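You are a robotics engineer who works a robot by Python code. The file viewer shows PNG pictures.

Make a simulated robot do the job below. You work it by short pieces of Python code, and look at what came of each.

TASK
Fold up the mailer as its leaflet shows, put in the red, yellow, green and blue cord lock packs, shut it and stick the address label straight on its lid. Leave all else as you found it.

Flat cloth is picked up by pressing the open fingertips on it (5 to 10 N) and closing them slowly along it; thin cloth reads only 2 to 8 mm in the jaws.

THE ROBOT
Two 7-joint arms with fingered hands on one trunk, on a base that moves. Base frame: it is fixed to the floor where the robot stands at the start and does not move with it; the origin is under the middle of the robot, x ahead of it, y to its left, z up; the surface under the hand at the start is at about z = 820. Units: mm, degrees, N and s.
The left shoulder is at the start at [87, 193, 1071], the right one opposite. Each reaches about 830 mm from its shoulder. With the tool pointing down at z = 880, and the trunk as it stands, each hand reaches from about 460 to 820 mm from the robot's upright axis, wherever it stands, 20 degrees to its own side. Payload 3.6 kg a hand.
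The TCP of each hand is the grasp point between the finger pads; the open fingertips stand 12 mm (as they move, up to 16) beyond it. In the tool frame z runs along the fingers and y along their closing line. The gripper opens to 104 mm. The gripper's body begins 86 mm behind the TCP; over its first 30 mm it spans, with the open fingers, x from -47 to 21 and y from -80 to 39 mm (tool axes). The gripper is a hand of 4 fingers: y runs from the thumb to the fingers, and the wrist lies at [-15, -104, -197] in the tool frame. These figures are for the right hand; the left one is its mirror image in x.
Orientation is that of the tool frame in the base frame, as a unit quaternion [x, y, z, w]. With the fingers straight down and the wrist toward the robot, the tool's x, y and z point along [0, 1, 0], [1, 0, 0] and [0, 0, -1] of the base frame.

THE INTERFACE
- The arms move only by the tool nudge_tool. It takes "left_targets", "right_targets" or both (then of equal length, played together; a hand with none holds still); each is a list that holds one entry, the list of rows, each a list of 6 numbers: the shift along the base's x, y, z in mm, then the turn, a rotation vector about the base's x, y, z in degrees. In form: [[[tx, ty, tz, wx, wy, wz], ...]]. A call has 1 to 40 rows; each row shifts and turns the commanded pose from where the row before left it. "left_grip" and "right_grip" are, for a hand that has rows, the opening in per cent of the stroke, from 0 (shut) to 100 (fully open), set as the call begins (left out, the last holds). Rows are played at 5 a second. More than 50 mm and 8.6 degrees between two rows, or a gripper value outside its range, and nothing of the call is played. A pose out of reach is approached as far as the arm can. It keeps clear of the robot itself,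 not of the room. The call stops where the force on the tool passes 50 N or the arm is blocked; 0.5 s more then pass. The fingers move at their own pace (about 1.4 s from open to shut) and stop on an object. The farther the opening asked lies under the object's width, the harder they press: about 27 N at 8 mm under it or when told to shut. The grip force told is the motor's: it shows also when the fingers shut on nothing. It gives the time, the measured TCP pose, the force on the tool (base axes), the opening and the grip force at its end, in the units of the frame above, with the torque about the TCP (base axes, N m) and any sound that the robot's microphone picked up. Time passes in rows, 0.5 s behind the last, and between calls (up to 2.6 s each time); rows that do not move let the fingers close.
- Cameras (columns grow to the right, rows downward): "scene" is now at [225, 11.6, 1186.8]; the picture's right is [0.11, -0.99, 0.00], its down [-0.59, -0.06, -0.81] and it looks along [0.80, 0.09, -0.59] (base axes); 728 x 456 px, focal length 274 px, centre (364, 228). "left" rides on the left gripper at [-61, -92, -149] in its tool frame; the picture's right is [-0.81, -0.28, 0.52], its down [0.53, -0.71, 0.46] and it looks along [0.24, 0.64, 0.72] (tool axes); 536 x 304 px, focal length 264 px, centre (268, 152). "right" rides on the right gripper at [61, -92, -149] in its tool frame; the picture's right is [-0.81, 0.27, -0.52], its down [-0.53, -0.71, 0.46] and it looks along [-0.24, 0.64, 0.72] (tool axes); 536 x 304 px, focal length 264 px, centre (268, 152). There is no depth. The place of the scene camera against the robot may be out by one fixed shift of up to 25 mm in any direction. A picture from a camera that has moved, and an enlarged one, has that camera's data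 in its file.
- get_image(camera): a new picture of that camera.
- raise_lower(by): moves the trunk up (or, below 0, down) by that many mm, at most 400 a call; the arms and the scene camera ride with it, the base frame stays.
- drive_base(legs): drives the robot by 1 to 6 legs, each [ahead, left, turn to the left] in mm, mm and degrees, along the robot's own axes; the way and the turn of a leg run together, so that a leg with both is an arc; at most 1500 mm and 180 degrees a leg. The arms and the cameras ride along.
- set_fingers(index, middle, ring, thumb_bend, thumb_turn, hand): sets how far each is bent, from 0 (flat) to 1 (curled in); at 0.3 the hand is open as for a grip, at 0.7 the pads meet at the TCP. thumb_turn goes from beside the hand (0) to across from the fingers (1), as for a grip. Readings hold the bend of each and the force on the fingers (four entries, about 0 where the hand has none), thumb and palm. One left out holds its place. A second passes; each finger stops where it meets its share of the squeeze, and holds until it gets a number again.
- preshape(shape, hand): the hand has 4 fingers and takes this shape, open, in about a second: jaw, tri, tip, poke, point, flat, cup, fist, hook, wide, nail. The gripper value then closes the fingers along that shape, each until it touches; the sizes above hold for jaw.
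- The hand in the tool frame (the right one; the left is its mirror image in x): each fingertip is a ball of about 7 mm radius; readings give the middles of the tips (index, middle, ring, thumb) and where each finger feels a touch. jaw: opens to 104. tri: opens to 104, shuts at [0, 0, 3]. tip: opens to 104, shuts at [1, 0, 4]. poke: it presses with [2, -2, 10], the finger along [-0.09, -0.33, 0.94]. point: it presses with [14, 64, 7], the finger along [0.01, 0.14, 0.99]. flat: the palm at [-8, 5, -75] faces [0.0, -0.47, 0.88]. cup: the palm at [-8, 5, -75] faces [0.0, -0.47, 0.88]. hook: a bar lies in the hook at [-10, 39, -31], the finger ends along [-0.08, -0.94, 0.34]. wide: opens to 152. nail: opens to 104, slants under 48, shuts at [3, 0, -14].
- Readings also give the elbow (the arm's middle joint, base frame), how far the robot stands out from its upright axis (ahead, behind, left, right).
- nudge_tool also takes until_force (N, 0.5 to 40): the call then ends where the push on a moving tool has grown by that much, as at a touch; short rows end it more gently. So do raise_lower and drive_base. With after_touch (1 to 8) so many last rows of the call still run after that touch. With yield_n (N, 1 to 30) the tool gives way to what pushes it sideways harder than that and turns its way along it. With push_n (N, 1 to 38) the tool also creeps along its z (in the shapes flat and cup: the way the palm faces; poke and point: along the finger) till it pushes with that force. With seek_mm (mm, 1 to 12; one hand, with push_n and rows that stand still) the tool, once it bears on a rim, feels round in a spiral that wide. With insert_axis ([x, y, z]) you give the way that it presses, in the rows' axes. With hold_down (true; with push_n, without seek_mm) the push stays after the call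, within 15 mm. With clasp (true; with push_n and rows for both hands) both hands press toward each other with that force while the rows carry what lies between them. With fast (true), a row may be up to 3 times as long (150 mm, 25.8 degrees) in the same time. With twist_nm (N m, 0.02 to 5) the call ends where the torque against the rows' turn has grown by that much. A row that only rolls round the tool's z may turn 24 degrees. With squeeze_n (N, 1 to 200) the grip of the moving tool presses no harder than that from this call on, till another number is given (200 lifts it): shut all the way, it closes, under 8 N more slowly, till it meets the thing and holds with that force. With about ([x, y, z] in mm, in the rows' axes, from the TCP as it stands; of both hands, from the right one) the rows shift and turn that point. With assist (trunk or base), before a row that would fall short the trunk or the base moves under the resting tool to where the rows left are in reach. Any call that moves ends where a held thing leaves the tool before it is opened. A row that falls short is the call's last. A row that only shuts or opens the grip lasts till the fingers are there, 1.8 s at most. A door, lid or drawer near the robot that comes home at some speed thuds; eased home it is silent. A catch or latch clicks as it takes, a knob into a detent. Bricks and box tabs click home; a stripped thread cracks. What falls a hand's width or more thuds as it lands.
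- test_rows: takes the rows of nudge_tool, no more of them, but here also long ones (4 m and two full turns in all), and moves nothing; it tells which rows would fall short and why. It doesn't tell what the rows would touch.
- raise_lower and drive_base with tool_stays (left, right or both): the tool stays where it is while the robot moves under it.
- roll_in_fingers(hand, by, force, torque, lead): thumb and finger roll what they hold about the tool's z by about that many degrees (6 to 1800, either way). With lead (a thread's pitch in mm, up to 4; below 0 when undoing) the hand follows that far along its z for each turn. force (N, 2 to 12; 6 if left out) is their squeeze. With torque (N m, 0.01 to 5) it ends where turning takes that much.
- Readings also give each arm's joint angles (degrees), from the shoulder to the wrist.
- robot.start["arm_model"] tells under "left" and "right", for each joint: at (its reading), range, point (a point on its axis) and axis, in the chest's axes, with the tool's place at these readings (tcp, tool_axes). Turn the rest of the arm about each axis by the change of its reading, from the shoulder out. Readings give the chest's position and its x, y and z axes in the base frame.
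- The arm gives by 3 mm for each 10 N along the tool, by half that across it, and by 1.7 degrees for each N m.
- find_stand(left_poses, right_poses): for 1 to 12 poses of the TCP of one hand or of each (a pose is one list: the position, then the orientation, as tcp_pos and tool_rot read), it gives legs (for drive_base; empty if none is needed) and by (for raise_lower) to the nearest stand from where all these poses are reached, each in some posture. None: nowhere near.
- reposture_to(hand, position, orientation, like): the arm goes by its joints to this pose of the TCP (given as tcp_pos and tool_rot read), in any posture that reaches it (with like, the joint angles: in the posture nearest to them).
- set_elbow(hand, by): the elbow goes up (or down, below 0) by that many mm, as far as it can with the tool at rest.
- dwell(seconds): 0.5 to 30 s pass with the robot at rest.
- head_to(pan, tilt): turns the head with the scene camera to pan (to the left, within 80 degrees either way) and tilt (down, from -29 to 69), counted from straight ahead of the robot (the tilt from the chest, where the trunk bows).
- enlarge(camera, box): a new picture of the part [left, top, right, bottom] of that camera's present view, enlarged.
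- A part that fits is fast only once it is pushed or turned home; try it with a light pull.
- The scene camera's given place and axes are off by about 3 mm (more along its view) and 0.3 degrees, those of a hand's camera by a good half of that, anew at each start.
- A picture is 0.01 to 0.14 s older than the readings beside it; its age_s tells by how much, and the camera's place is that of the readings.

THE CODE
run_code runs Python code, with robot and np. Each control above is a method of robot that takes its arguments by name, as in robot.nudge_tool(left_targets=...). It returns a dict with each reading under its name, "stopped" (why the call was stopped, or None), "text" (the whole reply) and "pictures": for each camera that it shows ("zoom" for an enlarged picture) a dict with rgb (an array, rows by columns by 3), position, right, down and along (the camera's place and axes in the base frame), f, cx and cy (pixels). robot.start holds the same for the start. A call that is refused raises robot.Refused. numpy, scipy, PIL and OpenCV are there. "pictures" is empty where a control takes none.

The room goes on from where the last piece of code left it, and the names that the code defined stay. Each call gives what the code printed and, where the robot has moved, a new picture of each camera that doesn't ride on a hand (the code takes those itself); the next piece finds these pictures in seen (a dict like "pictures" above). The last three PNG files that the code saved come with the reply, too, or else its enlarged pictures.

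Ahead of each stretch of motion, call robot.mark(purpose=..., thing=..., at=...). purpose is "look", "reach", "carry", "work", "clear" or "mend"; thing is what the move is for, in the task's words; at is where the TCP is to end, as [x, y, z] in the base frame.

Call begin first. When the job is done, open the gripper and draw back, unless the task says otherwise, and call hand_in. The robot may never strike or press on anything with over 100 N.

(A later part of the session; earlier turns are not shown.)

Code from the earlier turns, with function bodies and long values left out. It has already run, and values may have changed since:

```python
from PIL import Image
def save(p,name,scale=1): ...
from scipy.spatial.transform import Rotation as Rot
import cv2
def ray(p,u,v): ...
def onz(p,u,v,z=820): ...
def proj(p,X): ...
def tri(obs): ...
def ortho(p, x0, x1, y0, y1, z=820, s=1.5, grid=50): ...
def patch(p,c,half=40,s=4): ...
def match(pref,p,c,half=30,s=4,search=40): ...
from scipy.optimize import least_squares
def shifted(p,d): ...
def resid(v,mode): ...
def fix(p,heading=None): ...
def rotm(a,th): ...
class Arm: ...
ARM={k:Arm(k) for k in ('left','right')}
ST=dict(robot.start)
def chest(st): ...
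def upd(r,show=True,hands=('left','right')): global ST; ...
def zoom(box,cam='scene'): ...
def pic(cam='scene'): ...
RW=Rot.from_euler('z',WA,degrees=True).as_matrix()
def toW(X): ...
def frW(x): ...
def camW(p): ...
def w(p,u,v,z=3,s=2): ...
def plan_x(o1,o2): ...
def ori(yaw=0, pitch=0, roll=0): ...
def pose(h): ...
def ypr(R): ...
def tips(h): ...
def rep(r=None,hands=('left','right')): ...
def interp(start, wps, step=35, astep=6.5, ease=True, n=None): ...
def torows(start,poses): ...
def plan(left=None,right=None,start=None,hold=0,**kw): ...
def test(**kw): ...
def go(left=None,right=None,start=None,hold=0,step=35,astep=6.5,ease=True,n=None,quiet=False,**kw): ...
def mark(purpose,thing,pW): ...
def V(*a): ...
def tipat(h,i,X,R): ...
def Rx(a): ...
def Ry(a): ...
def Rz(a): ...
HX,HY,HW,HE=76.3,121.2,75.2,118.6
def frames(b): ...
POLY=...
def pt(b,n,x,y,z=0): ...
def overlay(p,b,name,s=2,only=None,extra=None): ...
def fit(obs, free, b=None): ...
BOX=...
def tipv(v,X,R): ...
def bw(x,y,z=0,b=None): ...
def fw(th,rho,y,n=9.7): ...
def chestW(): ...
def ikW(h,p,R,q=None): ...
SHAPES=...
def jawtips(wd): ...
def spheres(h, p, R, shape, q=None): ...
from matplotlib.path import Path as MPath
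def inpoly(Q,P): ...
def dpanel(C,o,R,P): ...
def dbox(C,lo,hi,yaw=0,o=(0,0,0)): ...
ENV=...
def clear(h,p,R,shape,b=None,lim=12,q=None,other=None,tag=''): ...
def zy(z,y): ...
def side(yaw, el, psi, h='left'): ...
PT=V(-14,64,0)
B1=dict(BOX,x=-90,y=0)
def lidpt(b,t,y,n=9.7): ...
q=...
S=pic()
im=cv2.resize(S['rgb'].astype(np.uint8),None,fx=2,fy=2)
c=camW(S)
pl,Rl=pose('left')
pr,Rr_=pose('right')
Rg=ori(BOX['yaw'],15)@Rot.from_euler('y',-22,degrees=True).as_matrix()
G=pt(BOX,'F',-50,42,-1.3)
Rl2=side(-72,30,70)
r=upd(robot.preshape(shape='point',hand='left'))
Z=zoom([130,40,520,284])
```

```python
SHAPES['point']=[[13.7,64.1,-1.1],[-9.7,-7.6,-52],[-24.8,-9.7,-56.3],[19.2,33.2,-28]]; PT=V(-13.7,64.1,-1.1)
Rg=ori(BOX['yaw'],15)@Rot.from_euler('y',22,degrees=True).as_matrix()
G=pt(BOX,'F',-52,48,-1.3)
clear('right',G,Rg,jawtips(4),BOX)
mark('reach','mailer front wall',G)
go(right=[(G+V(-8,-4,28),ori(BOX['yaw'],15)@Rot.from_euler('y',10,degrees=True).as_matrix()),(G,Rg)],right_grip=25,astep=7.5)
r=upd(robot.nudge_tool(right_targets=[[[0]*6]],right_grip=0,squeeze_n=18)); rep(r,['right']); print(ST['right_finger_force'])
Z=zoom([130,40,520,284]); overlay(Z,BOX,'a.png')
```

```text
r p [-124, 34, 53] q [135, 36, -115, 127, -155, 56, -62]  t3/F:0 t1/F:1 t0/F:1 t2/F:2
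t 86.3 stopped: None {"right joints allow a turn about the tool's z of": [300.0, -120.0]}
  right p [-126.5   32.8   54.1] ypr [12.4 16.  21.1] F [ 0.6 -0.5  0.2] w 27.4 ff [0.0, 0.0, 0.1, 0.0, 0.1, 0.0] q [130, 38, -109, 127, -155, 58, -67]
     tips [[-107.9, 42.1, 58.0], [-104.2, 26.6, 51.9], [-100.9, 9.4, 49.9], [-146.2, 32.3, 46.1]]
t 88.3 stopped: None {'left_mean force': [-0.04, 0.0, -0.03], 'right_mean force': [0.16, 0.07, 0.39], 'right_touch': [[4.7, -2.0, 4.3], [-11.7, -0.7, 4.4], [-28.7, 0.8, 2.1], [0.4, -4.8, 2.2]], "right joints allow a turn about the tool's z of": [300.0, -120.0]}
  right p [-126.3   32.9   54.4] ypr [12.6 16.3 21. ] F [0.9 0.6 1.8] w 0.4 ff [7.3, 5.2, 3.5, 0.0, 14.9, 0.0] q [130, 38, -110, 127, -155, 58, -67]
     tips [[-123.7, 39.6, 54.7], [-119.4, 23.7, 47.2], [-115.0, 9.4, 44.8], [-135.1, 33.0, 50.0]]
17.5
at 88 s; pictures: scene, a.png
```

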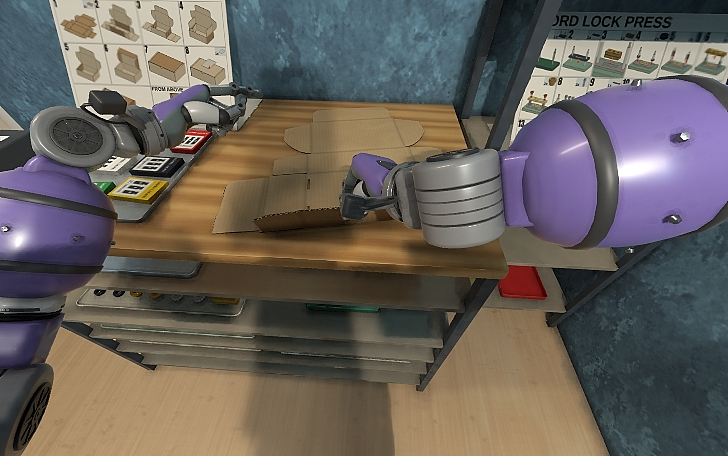

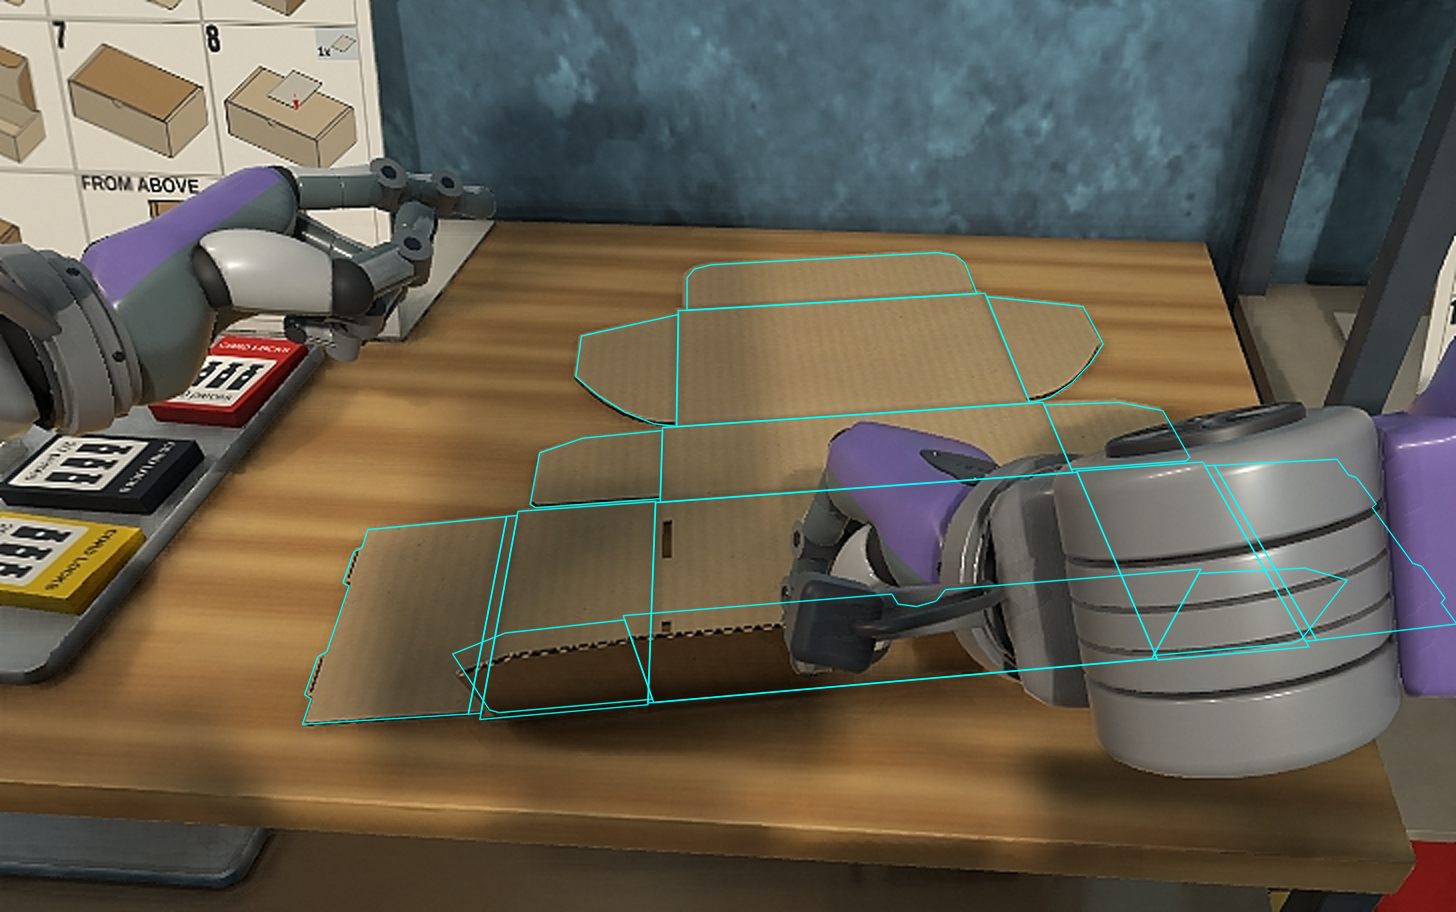

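```python
pr,Rr_=pose('right')
R1=Rx(7)@Ry(12)@Rr_
tgt=pr+V(-55,3,55)
RL=side(-72,5,145)
clear('right',tgt,R1,jawtips(4))
pL=tipv(PT,(112,215,75),RL)
clear('left',*pL,'point')
mark('carry','mailer',tgt)
test(right=[(pr+V(-15,0,25),Rx(3)@Ry(6)@Rr_),(tgt,R1)],left=[pL],astep=7.5)
```

```text
r p [-181, 36, 109] q [139, 43, -105, 134, -132, 54, -68]  
 l p [68, 195, 119] q [82, 25, -7, 73, 64, -79, 95]  
every row is in reach
left fingertips at the last pose, as now bent (base frame): [[566.0, -395.0, 895.0], [499.0, -352.0, 943.0], [485.0, -348.0, 937.0], [548.0, -373.0, 926.0]]
right fingertips at the last pose, as now bent (base frame): [[254.0, -520.0, 929.0], [255.0, -535.0, 919.0], [255.0, -551.0, 913.0], [241.0, -525.0, 926.0]]
at 88 s; pictures: scene
```

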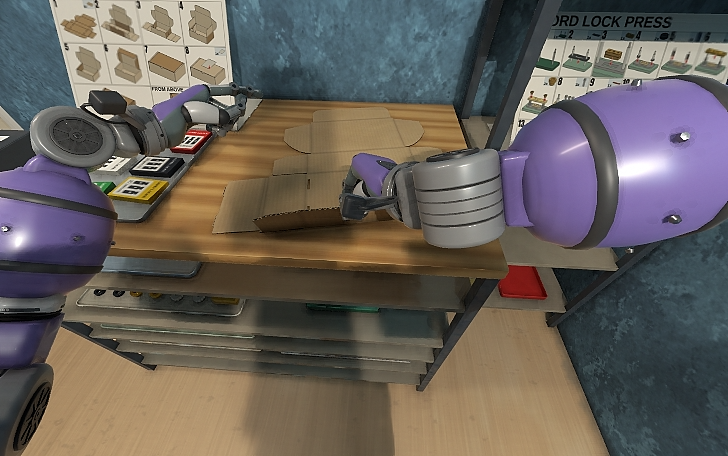

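```python
G0=(pr,Rr_)
go(right=[(pr+V(-15,0,25),Rx(3)@Ry(6)@Rr_),(tgt,R1)],left=[pL],astep=7.5)
Z=zoom([130,40,520,284]); overlay(Z,dict(BOX,x=-80,z=48,pitch=7,roll=7),'a.png')
Zl=pic('left'); save(Zl,'b.png',2); Zr=pic('right'); save(Zr,'c.png',2)
```

```text
t 91.3 stopped: None {'right_touch': [[6.3, -0.9, 4.5], [-10.6, -1.9, 3.6], [-26.8, -3.4, -0.1], [0.6, -3.7, 2.9]], "left joints allow a turn about the tool's z of": [120.0, -50.0], "right joints allow a turn about the tool's z of": [360.0, -150.0]}
  left p [ 68.4 194.2 117.8] ypr [105.  -84.  -34.6] F [ 0.2 -0.2 -0.1] w 0.0 ff [0.0, 0.0, 0.1, 0.1, 0.0, 0.0] q [82, 25, -7, 73, 64, -78, 96]
     tips [[111.7, 212.5, 74.2], [39.1, 244.9, 123.1], [24.5, 246.5, 115.6], [90.8, 230.7, 104.8]]
  right p [-178.    34.4  107.9] ypr [ 8.   4.3 30.2] F [ 0.1  1.3 -0.5] w 0.0 ff [8.6, 4.2, 2.1, 0.1, 14.9, 0.1] q [138, 44, -104, 134, -132, 54, -69]
     tips [[-174.4, 41.8, 108.6], [-173.5, 26.2, 99.6], [-171.6, 11.5, 94.1], [-187.0, 35.2, 106.5]]
at 91 s; pictures: scene, a.png, b.png, c.png
```

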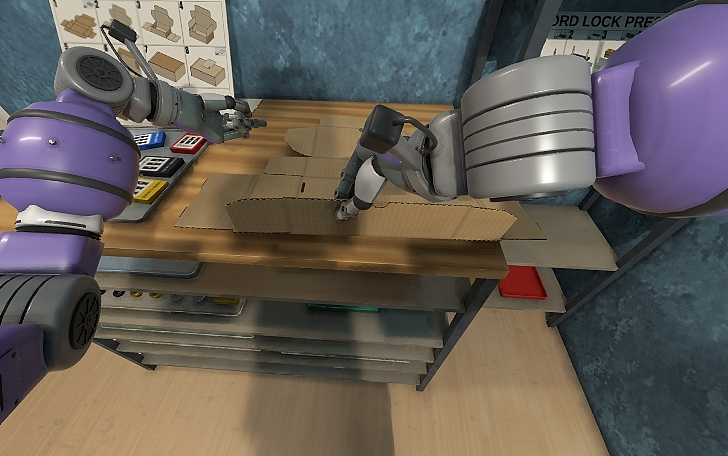

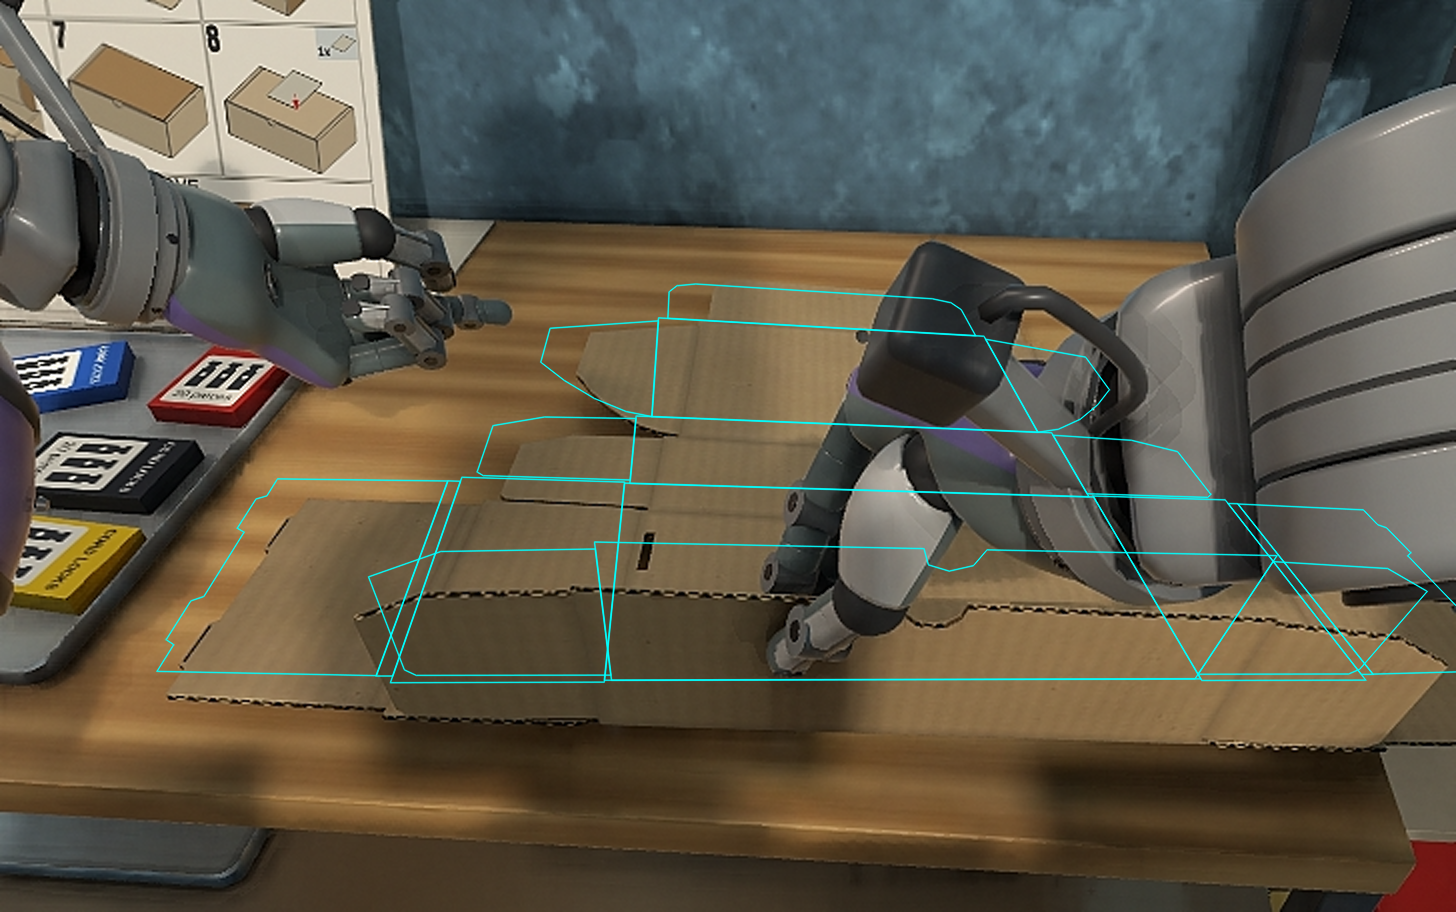

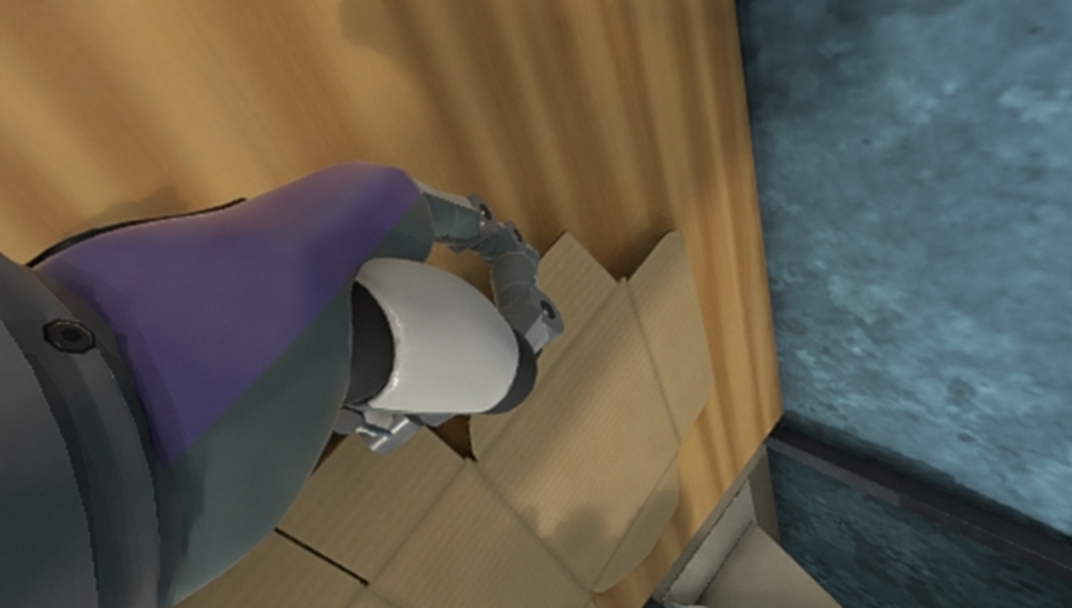

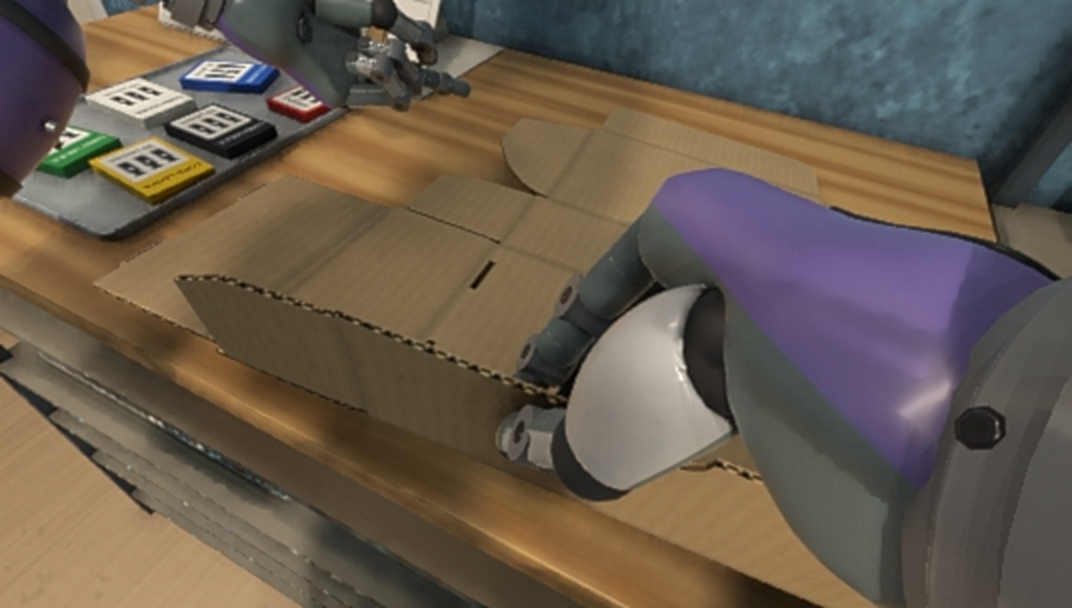

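```python
obs=[(Z,168,694,'iL',-70.7,73.8),(Z,309,499,'iL',70.7,73.8),(Z,647,507,'base',HX+2,HE),(Z,501,495,'eBL',6.7,72.3),(Z,677,435,'lid',0,110.2),(Z,589,332,'wL',119,65.5),(Z,577,373,'wL',66,65.5),(Z,572,590,'F',-HW,HE),(Z,968,606,'F',-HW,-11),(Z,386,714,'oL',-77.4,75.8),(Z,1210,742,'base',-HX-1,-HE),
(Zl,566,231,'wL',119,65.5),(Zl,473,459,'lid',0,110.2),(Zl,369,583,'base',HX+2,HE),(Zl,626,279,'lid',147,110.2),
(Zr,94,284,'iL',-70.7,73.8),(Zr,292,176,'iL',70.7,73.8),(Zr,500,243,'base',HX+2,HE),(Zr,519,119,'wL',119,65.5),(Zr,428,342,'F',-HW,HE)]
BT=fit(obs,['x','y','z','yaw','pitch','roll','F','B','lid','oL'],dict(BOX,x=-80,z=48,pitch=7,roll=7))
for t in (66,90,119): print(t,pt(BT,'wL',t,65.5,-2.7),pt(BT,'wL',t,25,-2.7))
```

```text
{'x': np.float64(-93.2), 'y': np.float64(-7.8), 'z': np.float64(30.7), 'yaw': np.float64(2.7), 'pitch': np.float64(6.3), 'roll': np.float64(7.5), 'F': np.float64(80.7), 'B': np.float64(1.7), 'lid': np.float64(1.2), 'oL': np.float64(-0.0)} res mm [5.8, 0.3, 0.9, -0.3, 2.5, 3.2, 1.3, 1.4, 1.2, 3.6, -1.8, 1.7, -1.7, 0.9, 10.3, -2.4, 5.6, -0.1, 6.5, 0.9, -5.8, 2.8, 2.5, 0.6, 3.8, 2.1, 4.8, -1.6, -1.1, -0.2, -0.7, 0.4, -5.4, -3.1, 0.2, 1.5, -1.5, -1.5, -22.4, -11.4]
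66 [114.6 179.3  32.7] [116.5 139.2  27.5]
90 [138.5 180.6  31.3] [140.4 140.5  26.1]
119 [167.4 182.2  29.6] [169.3 142.1  24.4]
at 91 s; pictures: none, as the robot has not moved
```

```python
def fit(obs,free,b=None):
    b=dict(b or BOX); Cs=[camW(o[0]) for o in obs]
    def f(v):
        bb=dict(b); bb.update(zip(free,v)); F=frames(bb); out=[]
        for o,c in zip(obs,Cs):
            X=F[o[3]][0]+F[o[3]][1]@V(o[4],o[5],o[6] if len(o)>6 else 0)
            out.append((proj(c,X)-[o[1]/2,o[2]/2])*np.linalg.norm(X-c['position'])/c['f'])
        return np.concatenate(out)
    s=least_squares(f,[b[k] for k in free],loss='soft_l1',f_scale=1.0); b.update(zip(free,[float(x) for x in s.x])); print({k:round(b[k],1) for k in free},'res mm',np.round(np.hypot(s.fun[::2],s.fun[1::2]),1).tolist()); return b
BT=fit(obs,['x','y','z','yaw','pitch','roll','F','B','lid','oL'],BT)
pr,Rr_=pose('right')
RL=side(-66,6,150)
pL=tipv(PT,(122,222,16),RL); clear('left',*pL,'point',BT)
mark('reach','mailer lid wing',pL[0])
go(right=[(pr+V(0,0,15),Rz(3)@Rr_)],left=[pL],step=20)
Z=zoom([130,40,520,284]); overlay(Z,dict(BT,z=BT['z']+13,pitch=BT['pitch']+2,yaw=BT['yaw']+3),'a.png')
Zl=pic('left'); save(Zl,'b.png',2); Zr=pic('right'); save(Zr,'c.png',2)
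```

```text
{'x': -94.6, 'y': -4.9, 'z': 36.4, 'yaw': 1.8, 'pitch': 6.4, 'roll': 5.8, 'F': 76.3, 'B': 1.3, 'lid': 1.0, 'oL': -0.5} res mm [2.8, 1.0, 1.0, 0.7, 1.7, 2.3, 1.3, 1.5, 0.8, 1.5, 6.7, 2.9, 5.5, 5.2, 1.0, 0.8, 5.2, 1.7, 0.6, 34.4]
 l p [84, 198, 64] q [80, 23, -8, 69, 60, -74, 99]  f0/table:6 t0/table:7
t 92.7 stopped: None {'right_touch': [[5.9, -0.2, 4.1], [-11.1, -2.4, 4.7], [-26.9, -4.5, 0.0], [-0.6, -3.5, 1.7]], "left joints allow a turn about the tool's z of": [110.0, -40.0], "right joints allow a turn about the tool's z of": [360.0, -150.0]}
  left p [ 83.2 201.1  64.6] ypr [110.3 -83.5 -29.9] F [-0.3  0.2 -0.1] w 0.0 ff [0.0, 0.0, 0.1, 0.0, 0.1, 0.0] q [80, 24, -8, 70, 60, -74, 99]
     tips [[120.9, 222.6, 17.4], [49.5, 248.8, 71.6], [34.3, 248.8, 65.3], [100.8, 239.4, 49.3]]
  right p [-179.2   35.1  123.6] ypr [10.5  4.1 30.1] F [ 0.3  0.7 -1.4] w 0.0 ff [9.7, 3.8, 1.1, 0.0, 14.8, 0.0] q [142, 45, -103, 133, -125, 51, -75]
     tips [[-176.0, 42.7, 124.3], [-174.4, 27.2, 115.2], [-172.4, 12.6, 111.2], [-188.3, 35.5, 122.2]]
at 93 s; pictures: scene, a.png, b.png, c.png
```

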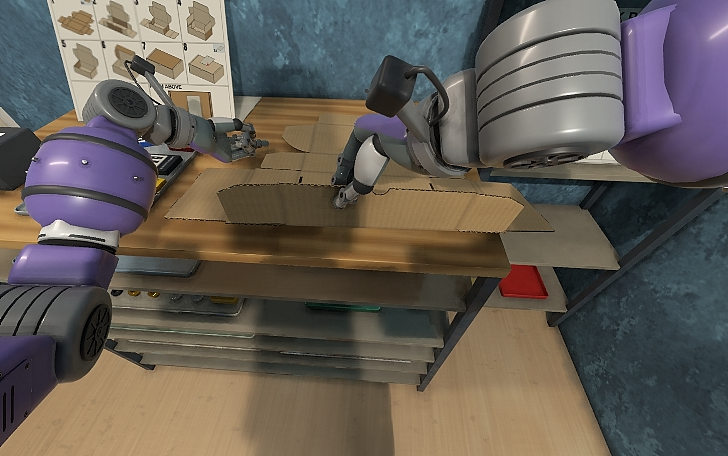

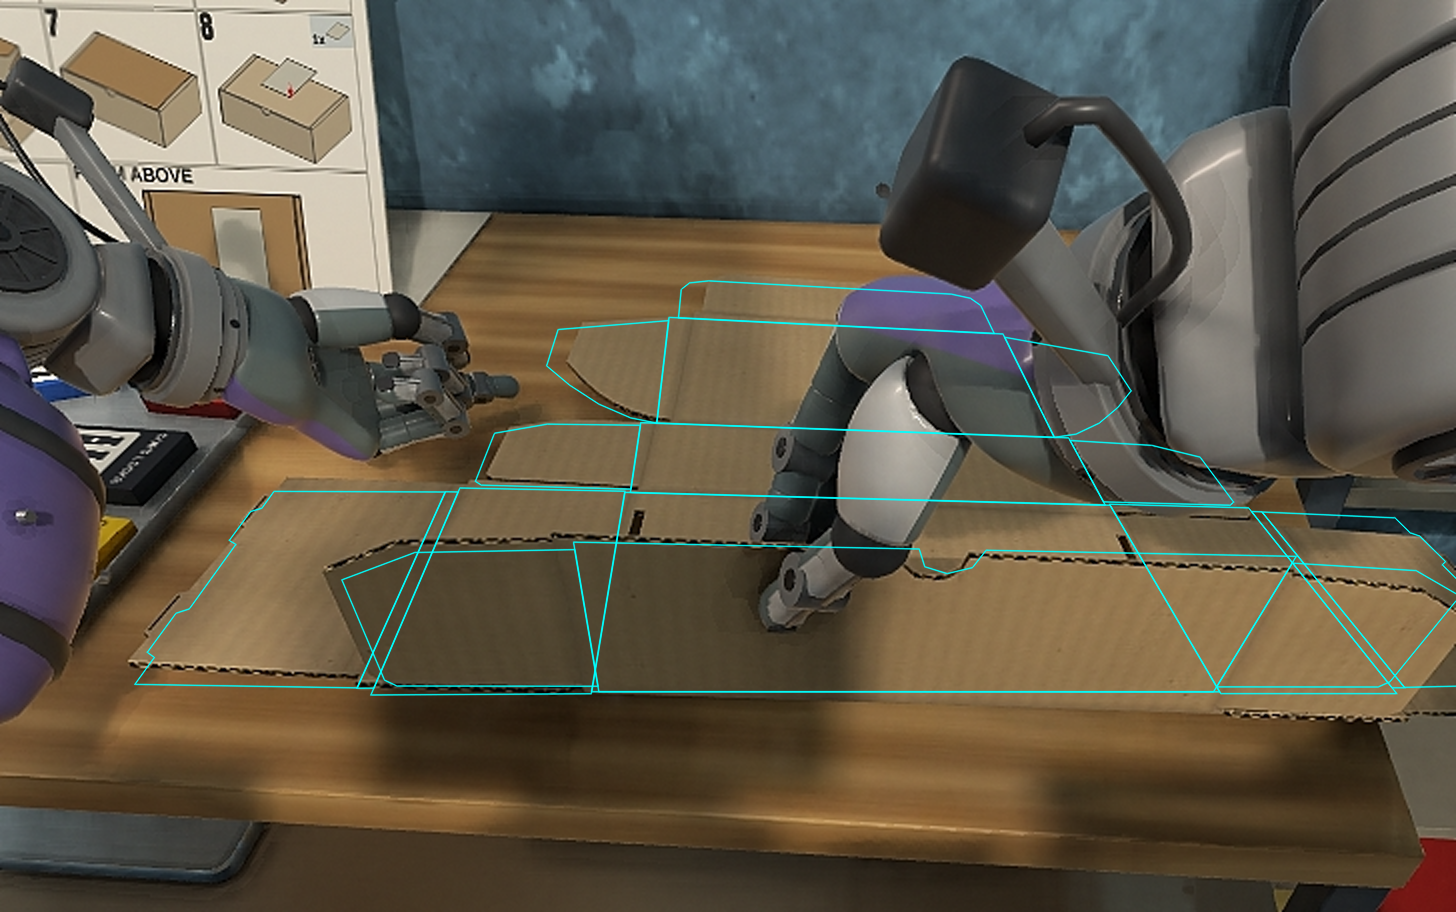

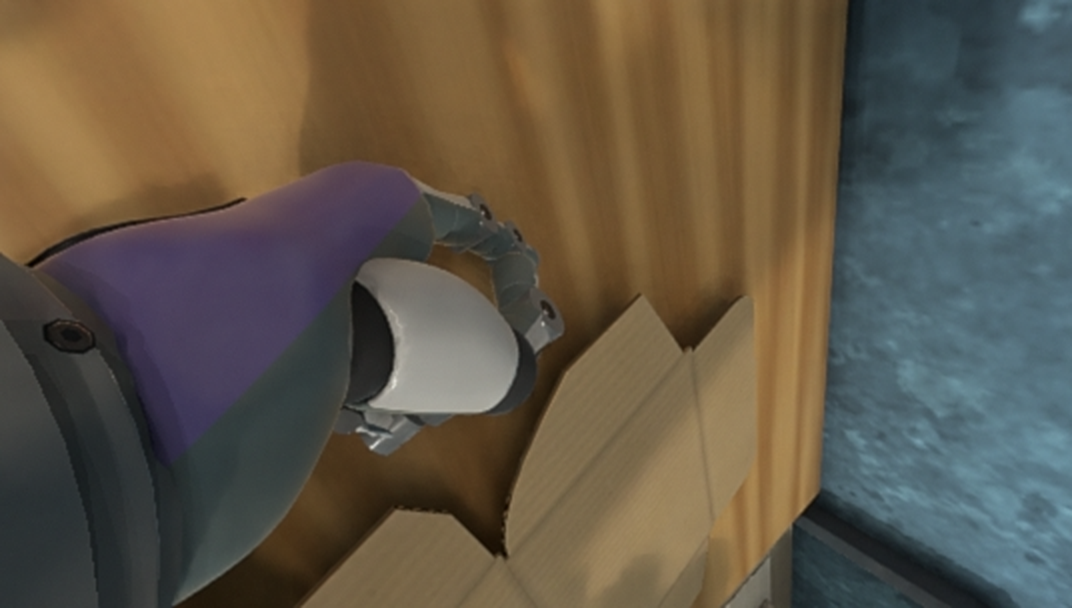

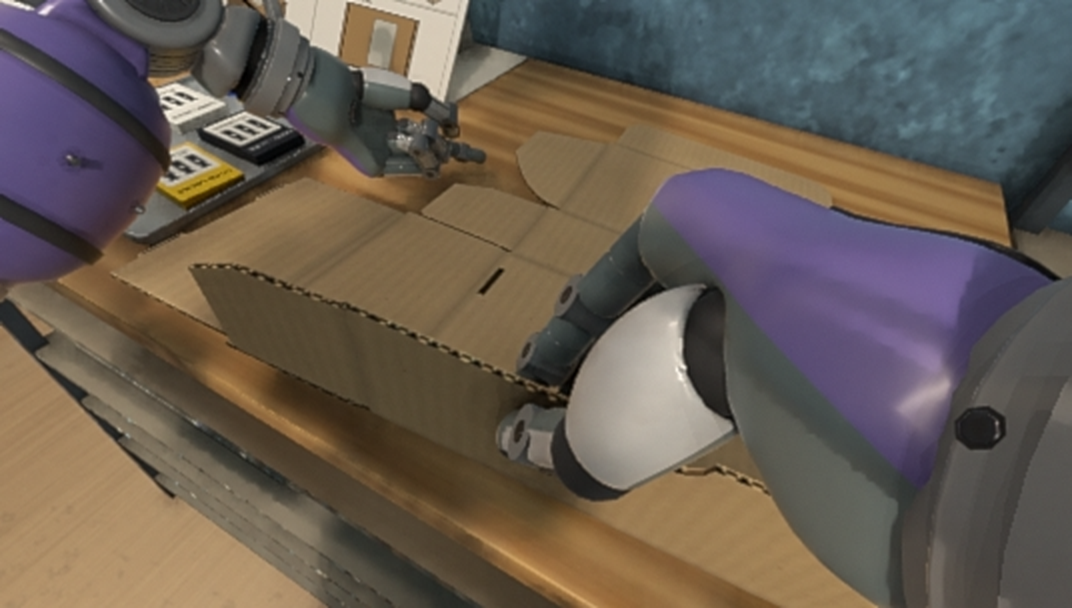

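```python
obs=[(Z,129,661,'iL',-70.7,73.8),(Z,286,478,'iL',70.7,73.8),(Z,485,476,'eBL',6.7,72.3),(Z,581,323,'wL',119,65.5),(Z,567,361,'wL',66,65.5),(Z,552,537,'F',-HW,HE),(Z,972,555,'F',-HW,-11),(Z,1225,712,'base',-HX-1,-HE),(Z,325,568,'eFL',-57,72),(Z,706,316,'tuck',0,104.2),
(Zl,640,294,'wL',119,65.5),(Zl,566,371,'wL',66,65.5),(Zl,506,556,'lid',0,110.2),(Zl,395,508,'eBL',57,72),(Zl,453,514,'eBL',69.5,47.5),(Zl,693,348,'tuck',0,104.2),
(Zr,112,275,'iL',-70.7,73.8),(Zr,306,177,'iL',70.7,73.8),(Zr,511,251,'base',HX+2,HE),(Zr,532,132,'wL',119,65.5),(Zr,190,267,'eFL',-57,72)]
BT=fit(obs,['x','y','z','yaw','pitch','roll','F','B','lid','oL'],BT)
for t in (66,90,119): print(t,pt(BT,'wL',t,65.5,-2.7),pt(BT,'wL',t,35,-2.7))
print(ST['chest position'])
p,_=tipv(PT,pt(BT,'wL',85,41,-9.7),RL); clear('left',p,RL,'point',BT)
```

```text
{'x': -97.9, 'y': -4.3, 'z': 50.1, 'yaw': 2.0, 'pitch': 8.8, 'roll': 5.3, 'F': 75.8, 'B': -0.7, 'lid': 4.9, 'oL': -0.1} res mm [2.9, 1.7, 0.6, 2.8, 2.8, 1.1, 0.6, 6.0, 1.7, 3.4, 1.9, 1.0, 1.7, 1.9, 1.4, 6.3, 3.3, 2.8, 2.5, 2.8, 2.8]
66 [111.  180.8  34.4] [112.1 150.5  31.6]
90 [134.9 181.8  32.5] [136.  151.4  29.7]
119 [163.8 183.   30.2] [164.9 152.6  27.4]
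[-139.3, -480.6, 1081.3]
 l p [93, 134, 72] q [82, 18, -12, 72, 54, -72, 107]  arm/iL:-19 t0/wL:0 f0/wL:2 palm/eBL:3 f1/wL:5 f2/wL:8 t3/wL:12
at 93 s; pictures: none, as the robot has not moved
```

```python
def qelbow(h,p,R,z,q=None):
    # posture with the elbow near height z (W)
    c,Rc=chestW(); A=ARM[h]; q,e=A.ik(Rc.T@(p-c),Rc.T@R,ST[h+'_joint angles'] if q is None else q)
    for _ in range(40):
        t,Rt,Ps,As=A.fk(q); J=np.vstack([np.cross(As,t-Ps).T,200*As.T]); n=np.linalg.svd(J)[2][-1]
        ez=(c+Rc@Ps[3])[2]; dz=(Rc@(np.cross(As[:3],Ps[3]-Ps[:3]).T@n[:3]))[2]
        if abs(z-ez)<2 or abs(dz)<5: break
        q2,e=A.ik(Rc.T@(p-c),Rc.T@R,q+n*np.clip(np.degrees((z-ez)/dz),-6,6))
        if e>1: break
        q=q2
    return q
print(toW(ST['left_elbow']),toW(ST['right_elbow']))
for yw in(-66,-75):
  RL=side(yw,6,150); p,_=tipv(PT,pt(BT,'wL',80,41,-12),RL)
  for ez in(130,180,230): clear('left',p,RL,'point',BT,q=qelbow('left',p,RL,ez),tag=str((yw,ez)),lim=25)
```

```text
[-328.   329.6   70.6] [-326.5 -378.   317.4]
(-66, 130) l p [87, 134, 70] q [93, 36, -48, 74, 78, -52, 118]  palm/eBL:0 t0/wL:2 f0/wL:4 f1/wL:6 f2/eBL:8 t3/wL:9 f2/wL:11 t2/eBL:12 f0/table:12 t0/table:13 arm/iL:20 t1/wL:23 th/wL:24 palm/table:24 t2/wL:25
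(-66, 180) l p [87, 134, 70] q [106, 42, -74, 74, 94, -39, 119]  palm/eBL:0 t0/wL:2 f0/wL:4 f1/wL:6 f2/eBL:8 t3/wL:9 f2/wL:11 t2/eBL:12 f0/table:12 t0/table:13 t1/wL:23 th/wL:24 palm/table:24 t2/wL:25
(-66, 230) l p [87, 134, 70] q [121, 43, -99, 74, 112, -28, 115]  palm/eBL:0 t0/wL:2 f0/wL:4 f1/wL:6 f2/eBL:8 t3/wL:9 f2/wL:11 t2/eBL:12 f0/table:12 t0/table:13 t1/wL:23 th/wL:24 palm/table:24 t2/wL:25
(-75, 130) l p [84, 140, 70] q [94, 33, -43, 64, 87, -60, 99]  t0/wL:2 f0/wL:4 t3/wL:9 f1/wL:10 f2/eBL:12 f0/table:12 t0/table:13 t2/eBL:15 palm/eBL:15 f2/wL:18 palm/table:24 th/wL:25
(-75, 180) l p [84, 140, 70] q [106, 40, -71, 64, 109, -47, 97]  t0/wL:2 f0/wL:4 t3/wL:9 f1/wL:10 f2/eBL:12 f0/table:12 t0/table:13 t2/eBL:15 palm/eBL:15 f2/wL:18 palm/table:24 th/wL:25
(-75, 230) l p [84, 140, 70] q [121, 41, -99, 64, 134, -36, 88]  t0/wL:2 f0/wL:4 t3/wL:9 f1/wL:10 f2/eBL:12 f0/table:12 t0/table:13 t2/eBL:15 palm/eBL:15 f2/wL:18 palm/table:24 th/wL:25
at 93 s; pictures: none, as the robot has not moved
```

```python
RL=side(-74,6,150); X=pt(BT,'wL',82,39,0); X[2]=17; print(X)
pL=tipv(PT,X,RL)
mark('reach','mailer lid wing',pL[0])
r=upd(robot.set_elbow(hand='left',by=90)); print(r['stopped'],toW(ST['left_elbow']))
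go(left=[pL],step=18); print(toW(ST['left_elbow']))
Z=zoom([130,40,520,284]); overlay(Z,BT,'a.png')
Zl=pic('left'); save(Zl,'b.png',2)
```

```text
[128.1 154.9  17. ]
None [-331.8  417.6  159.9]
t 95.8 stopped: None {'right_touch': [[4.9, 0.5, 3.6], [-11.0, -2.0, 4.2], [-26.0, -5.4, -0.4], [0.2, -3.8, 1.9]], "left joints allow a turn about the tool's z of": [50.0, -30.0]}
  left p [ 87.1 133.8  62.4] ypr [102.3 -82.5 -29.9] F [-0.1  0.6 -0.4] w 0.0 ff [0.1, 0.0, 0.0, 0.0, 0.0, 0.0] q [101, 37, -61, 64, 98, -50, 101]
     tips [[127.2, 150.9, 15.3], [60.0, 185.4, 70.3], [45.0, 187.4, 64.1], [109.5, 169.6, 47.6]]
[-303.9  378.   159.5]
at 96 s; pictures: scene, a.png, b.png
```

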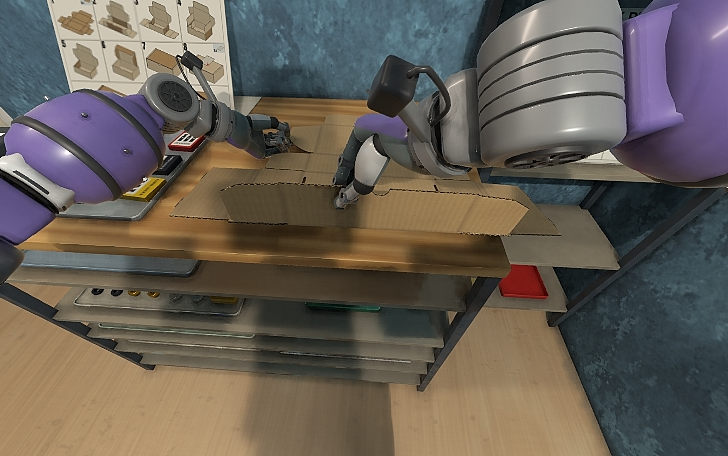

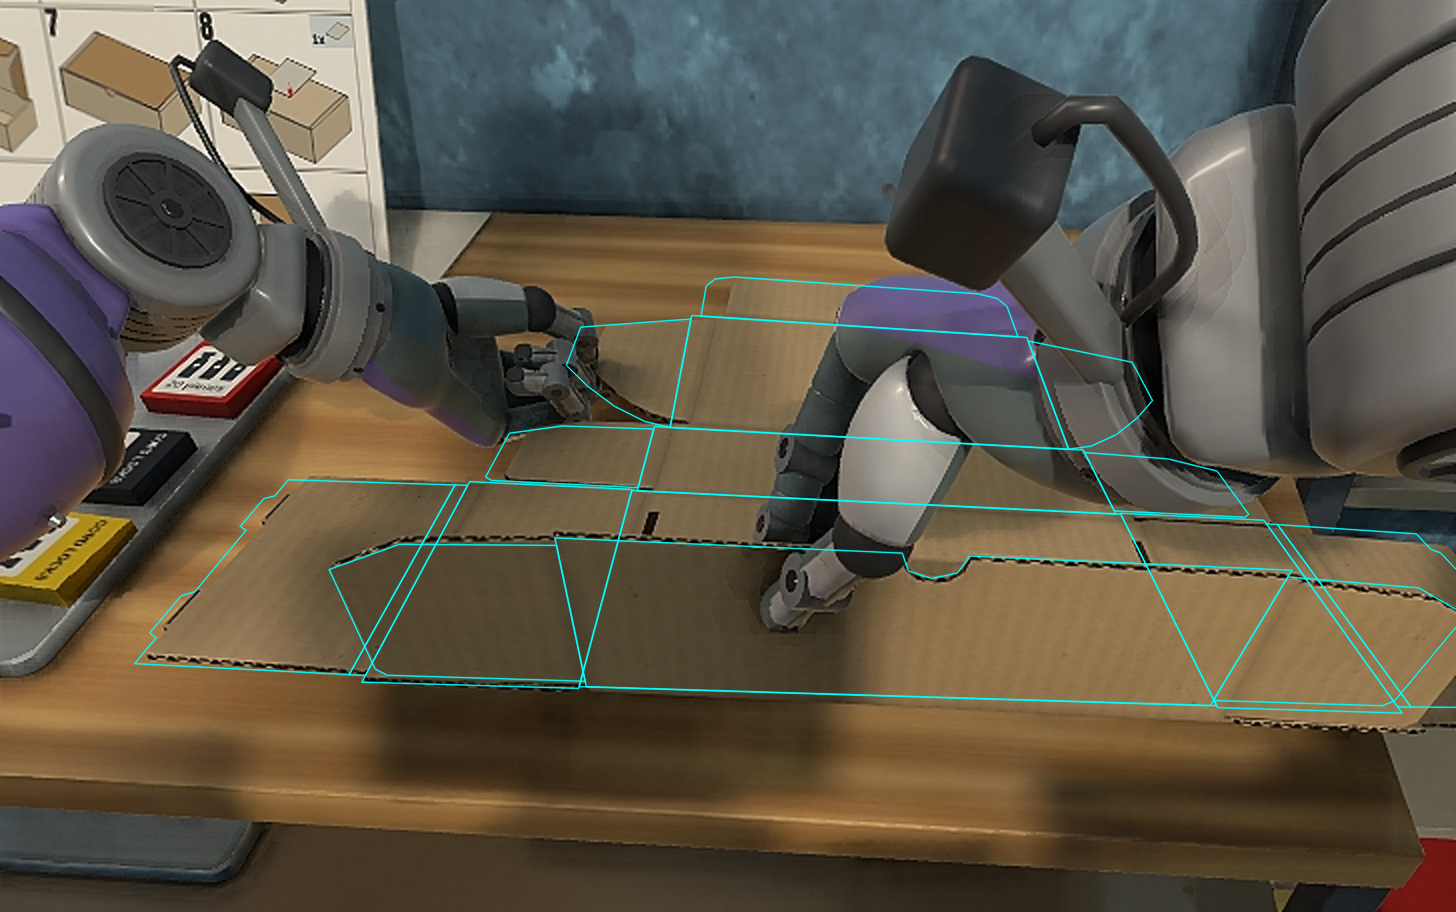

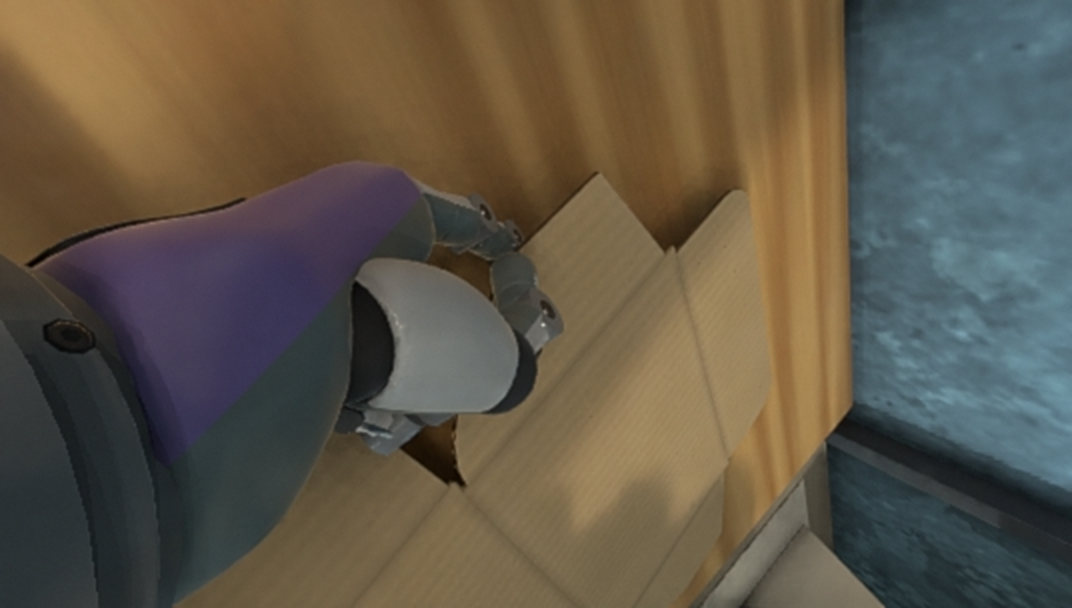

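```python
Za=zoom([235,105,335,175]); save(Za,'a.png',2)
Zl2=zoom([190,70,330,250],'left'); save(Zl2,'b.png',2)
Zr=zoom([150,30,330,140],'right'); save(Zr,'c.png',2)
```

```text
at 96 s; pictures: a.png, b.png, c.png
```

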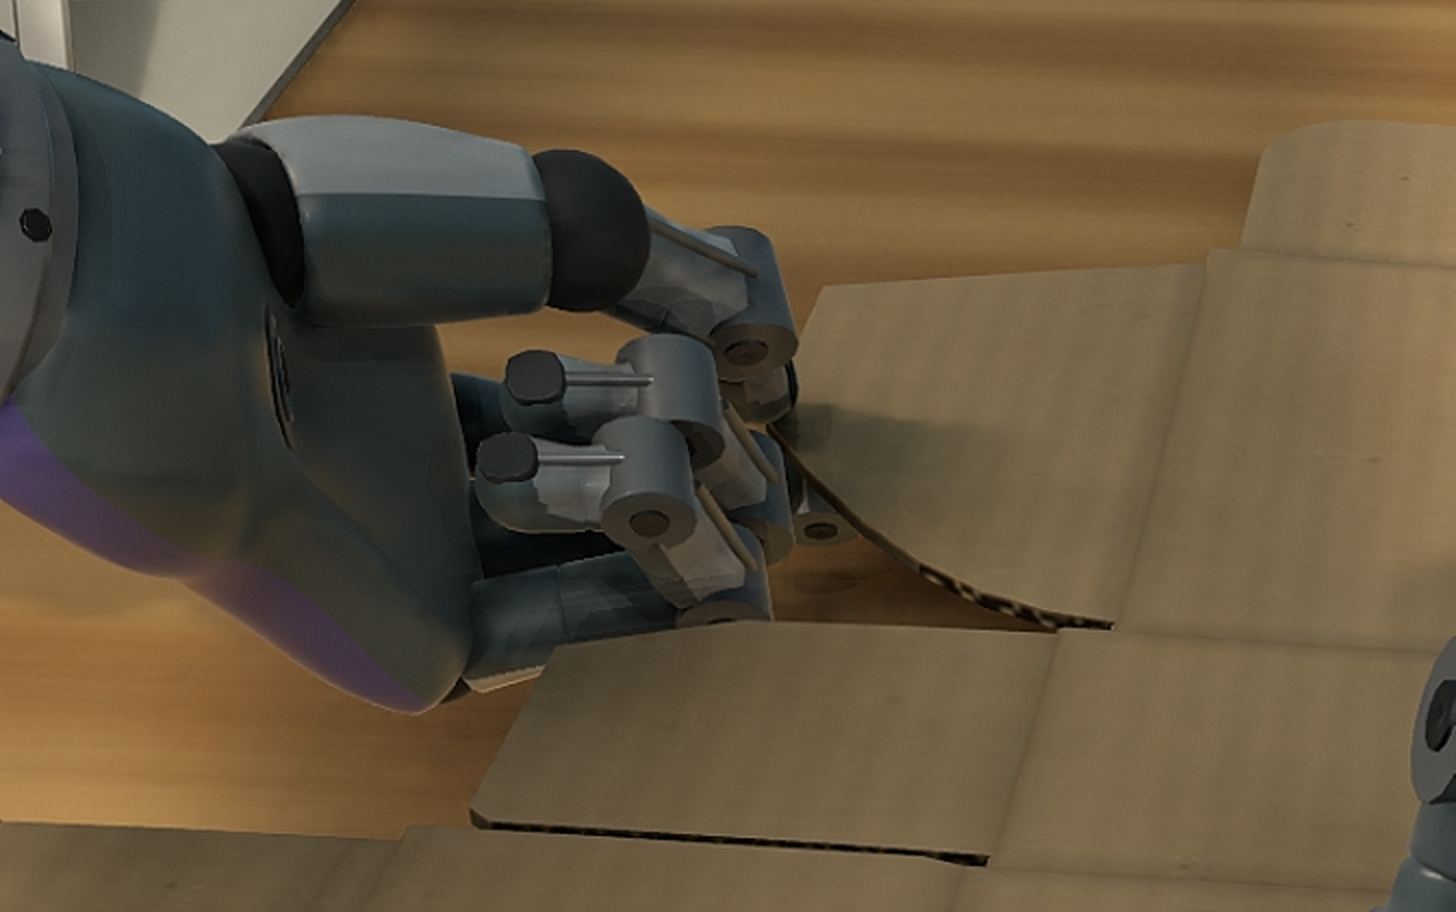

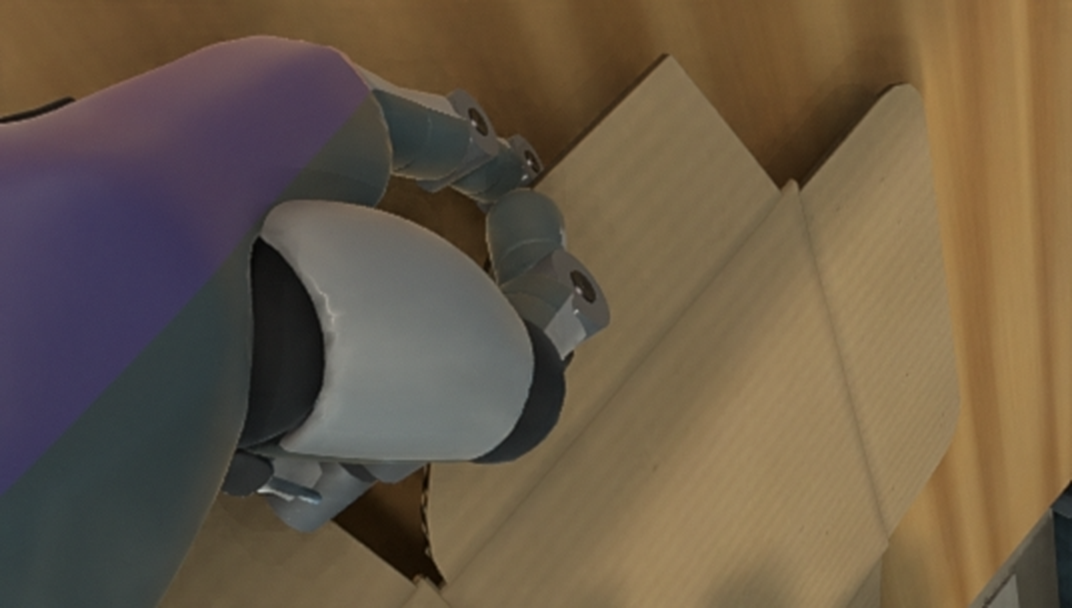

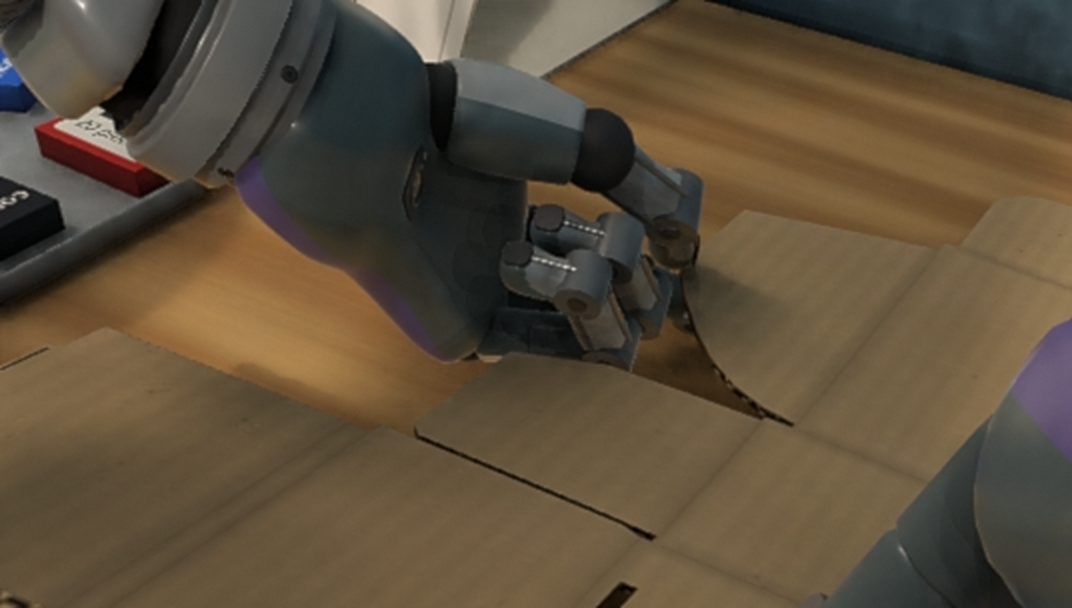

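```python
pr,Rr_=pose('right'); pl,Rl=pose('left')
mark('carry','mailer',(-177,35,60))
go(right=[(pr+V(2,0,-35),Rx(-3)@Ry(-6)@Rr_),(pr+V(3,0,-64),Rx(-6)@Ry(-9)@Rr_)],left=[(pl+V(0,0,1),Rl),(pl+V(2,-8,1),Rl)],step=16)
Z=zoom([130,40,520,284]); overlay(Z,dict(BOX,x=-95,y=-10,yaw=-1),'a.png')
Zl=pic('left'); save(Zl,'b.png',2); Zr=pic('right'); save(Zr,'c.png',2)
```

```text
t 97.3 stopped: None {'left_touch': [[-17.5, 53.8, -20.3], None, None, None], 'right_touch': [[4.9, 0.7, 4.1], [-11.0, -1.8, 4.1], [-26.0, -4.8, -0.5], [-1.0, -4.1, 2.2]], "left joints allow a turn about the tool's z of": [50.0, -30.0], "right joints allow a turn about the tool's z of": [300.0, -120.0]}
  left p [ 88.9 127.6  65. ] ypr [102.3 -82.4 -29.7] F [ 0.8 -0.5 -1.7] w 96.0 ff [0.7, 0.1, 0.0, 0.1, 0.1, 0.0] q [101, 37, -62, 64, 98, -50, 102]
     tips [[128.8, 144.8, 17.8], [61.8, 179.2, 73.0], [46.7, 181.2, 66.8], [111.3, 163.5, 50.1]]
  right p [-176.3   34.7   57.5] ypr [15.2 12.5 22.3] F [-0.6  0.3 -0.1] w 0.0 ff [10.4, 4.1, 0.5, 0.1, 15.4, 0.0] q [132, 41, -108, 136, -149, 59, -69]
     tips [[-173.0, 40.4, 57.4], [-170.0, 26.8, 50.7], [-168.9, 10.6, 47.8], [-184.7, 33.9, 53.8]]
at 97 s; pictures: scene, a.png, b.png, c.png
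```

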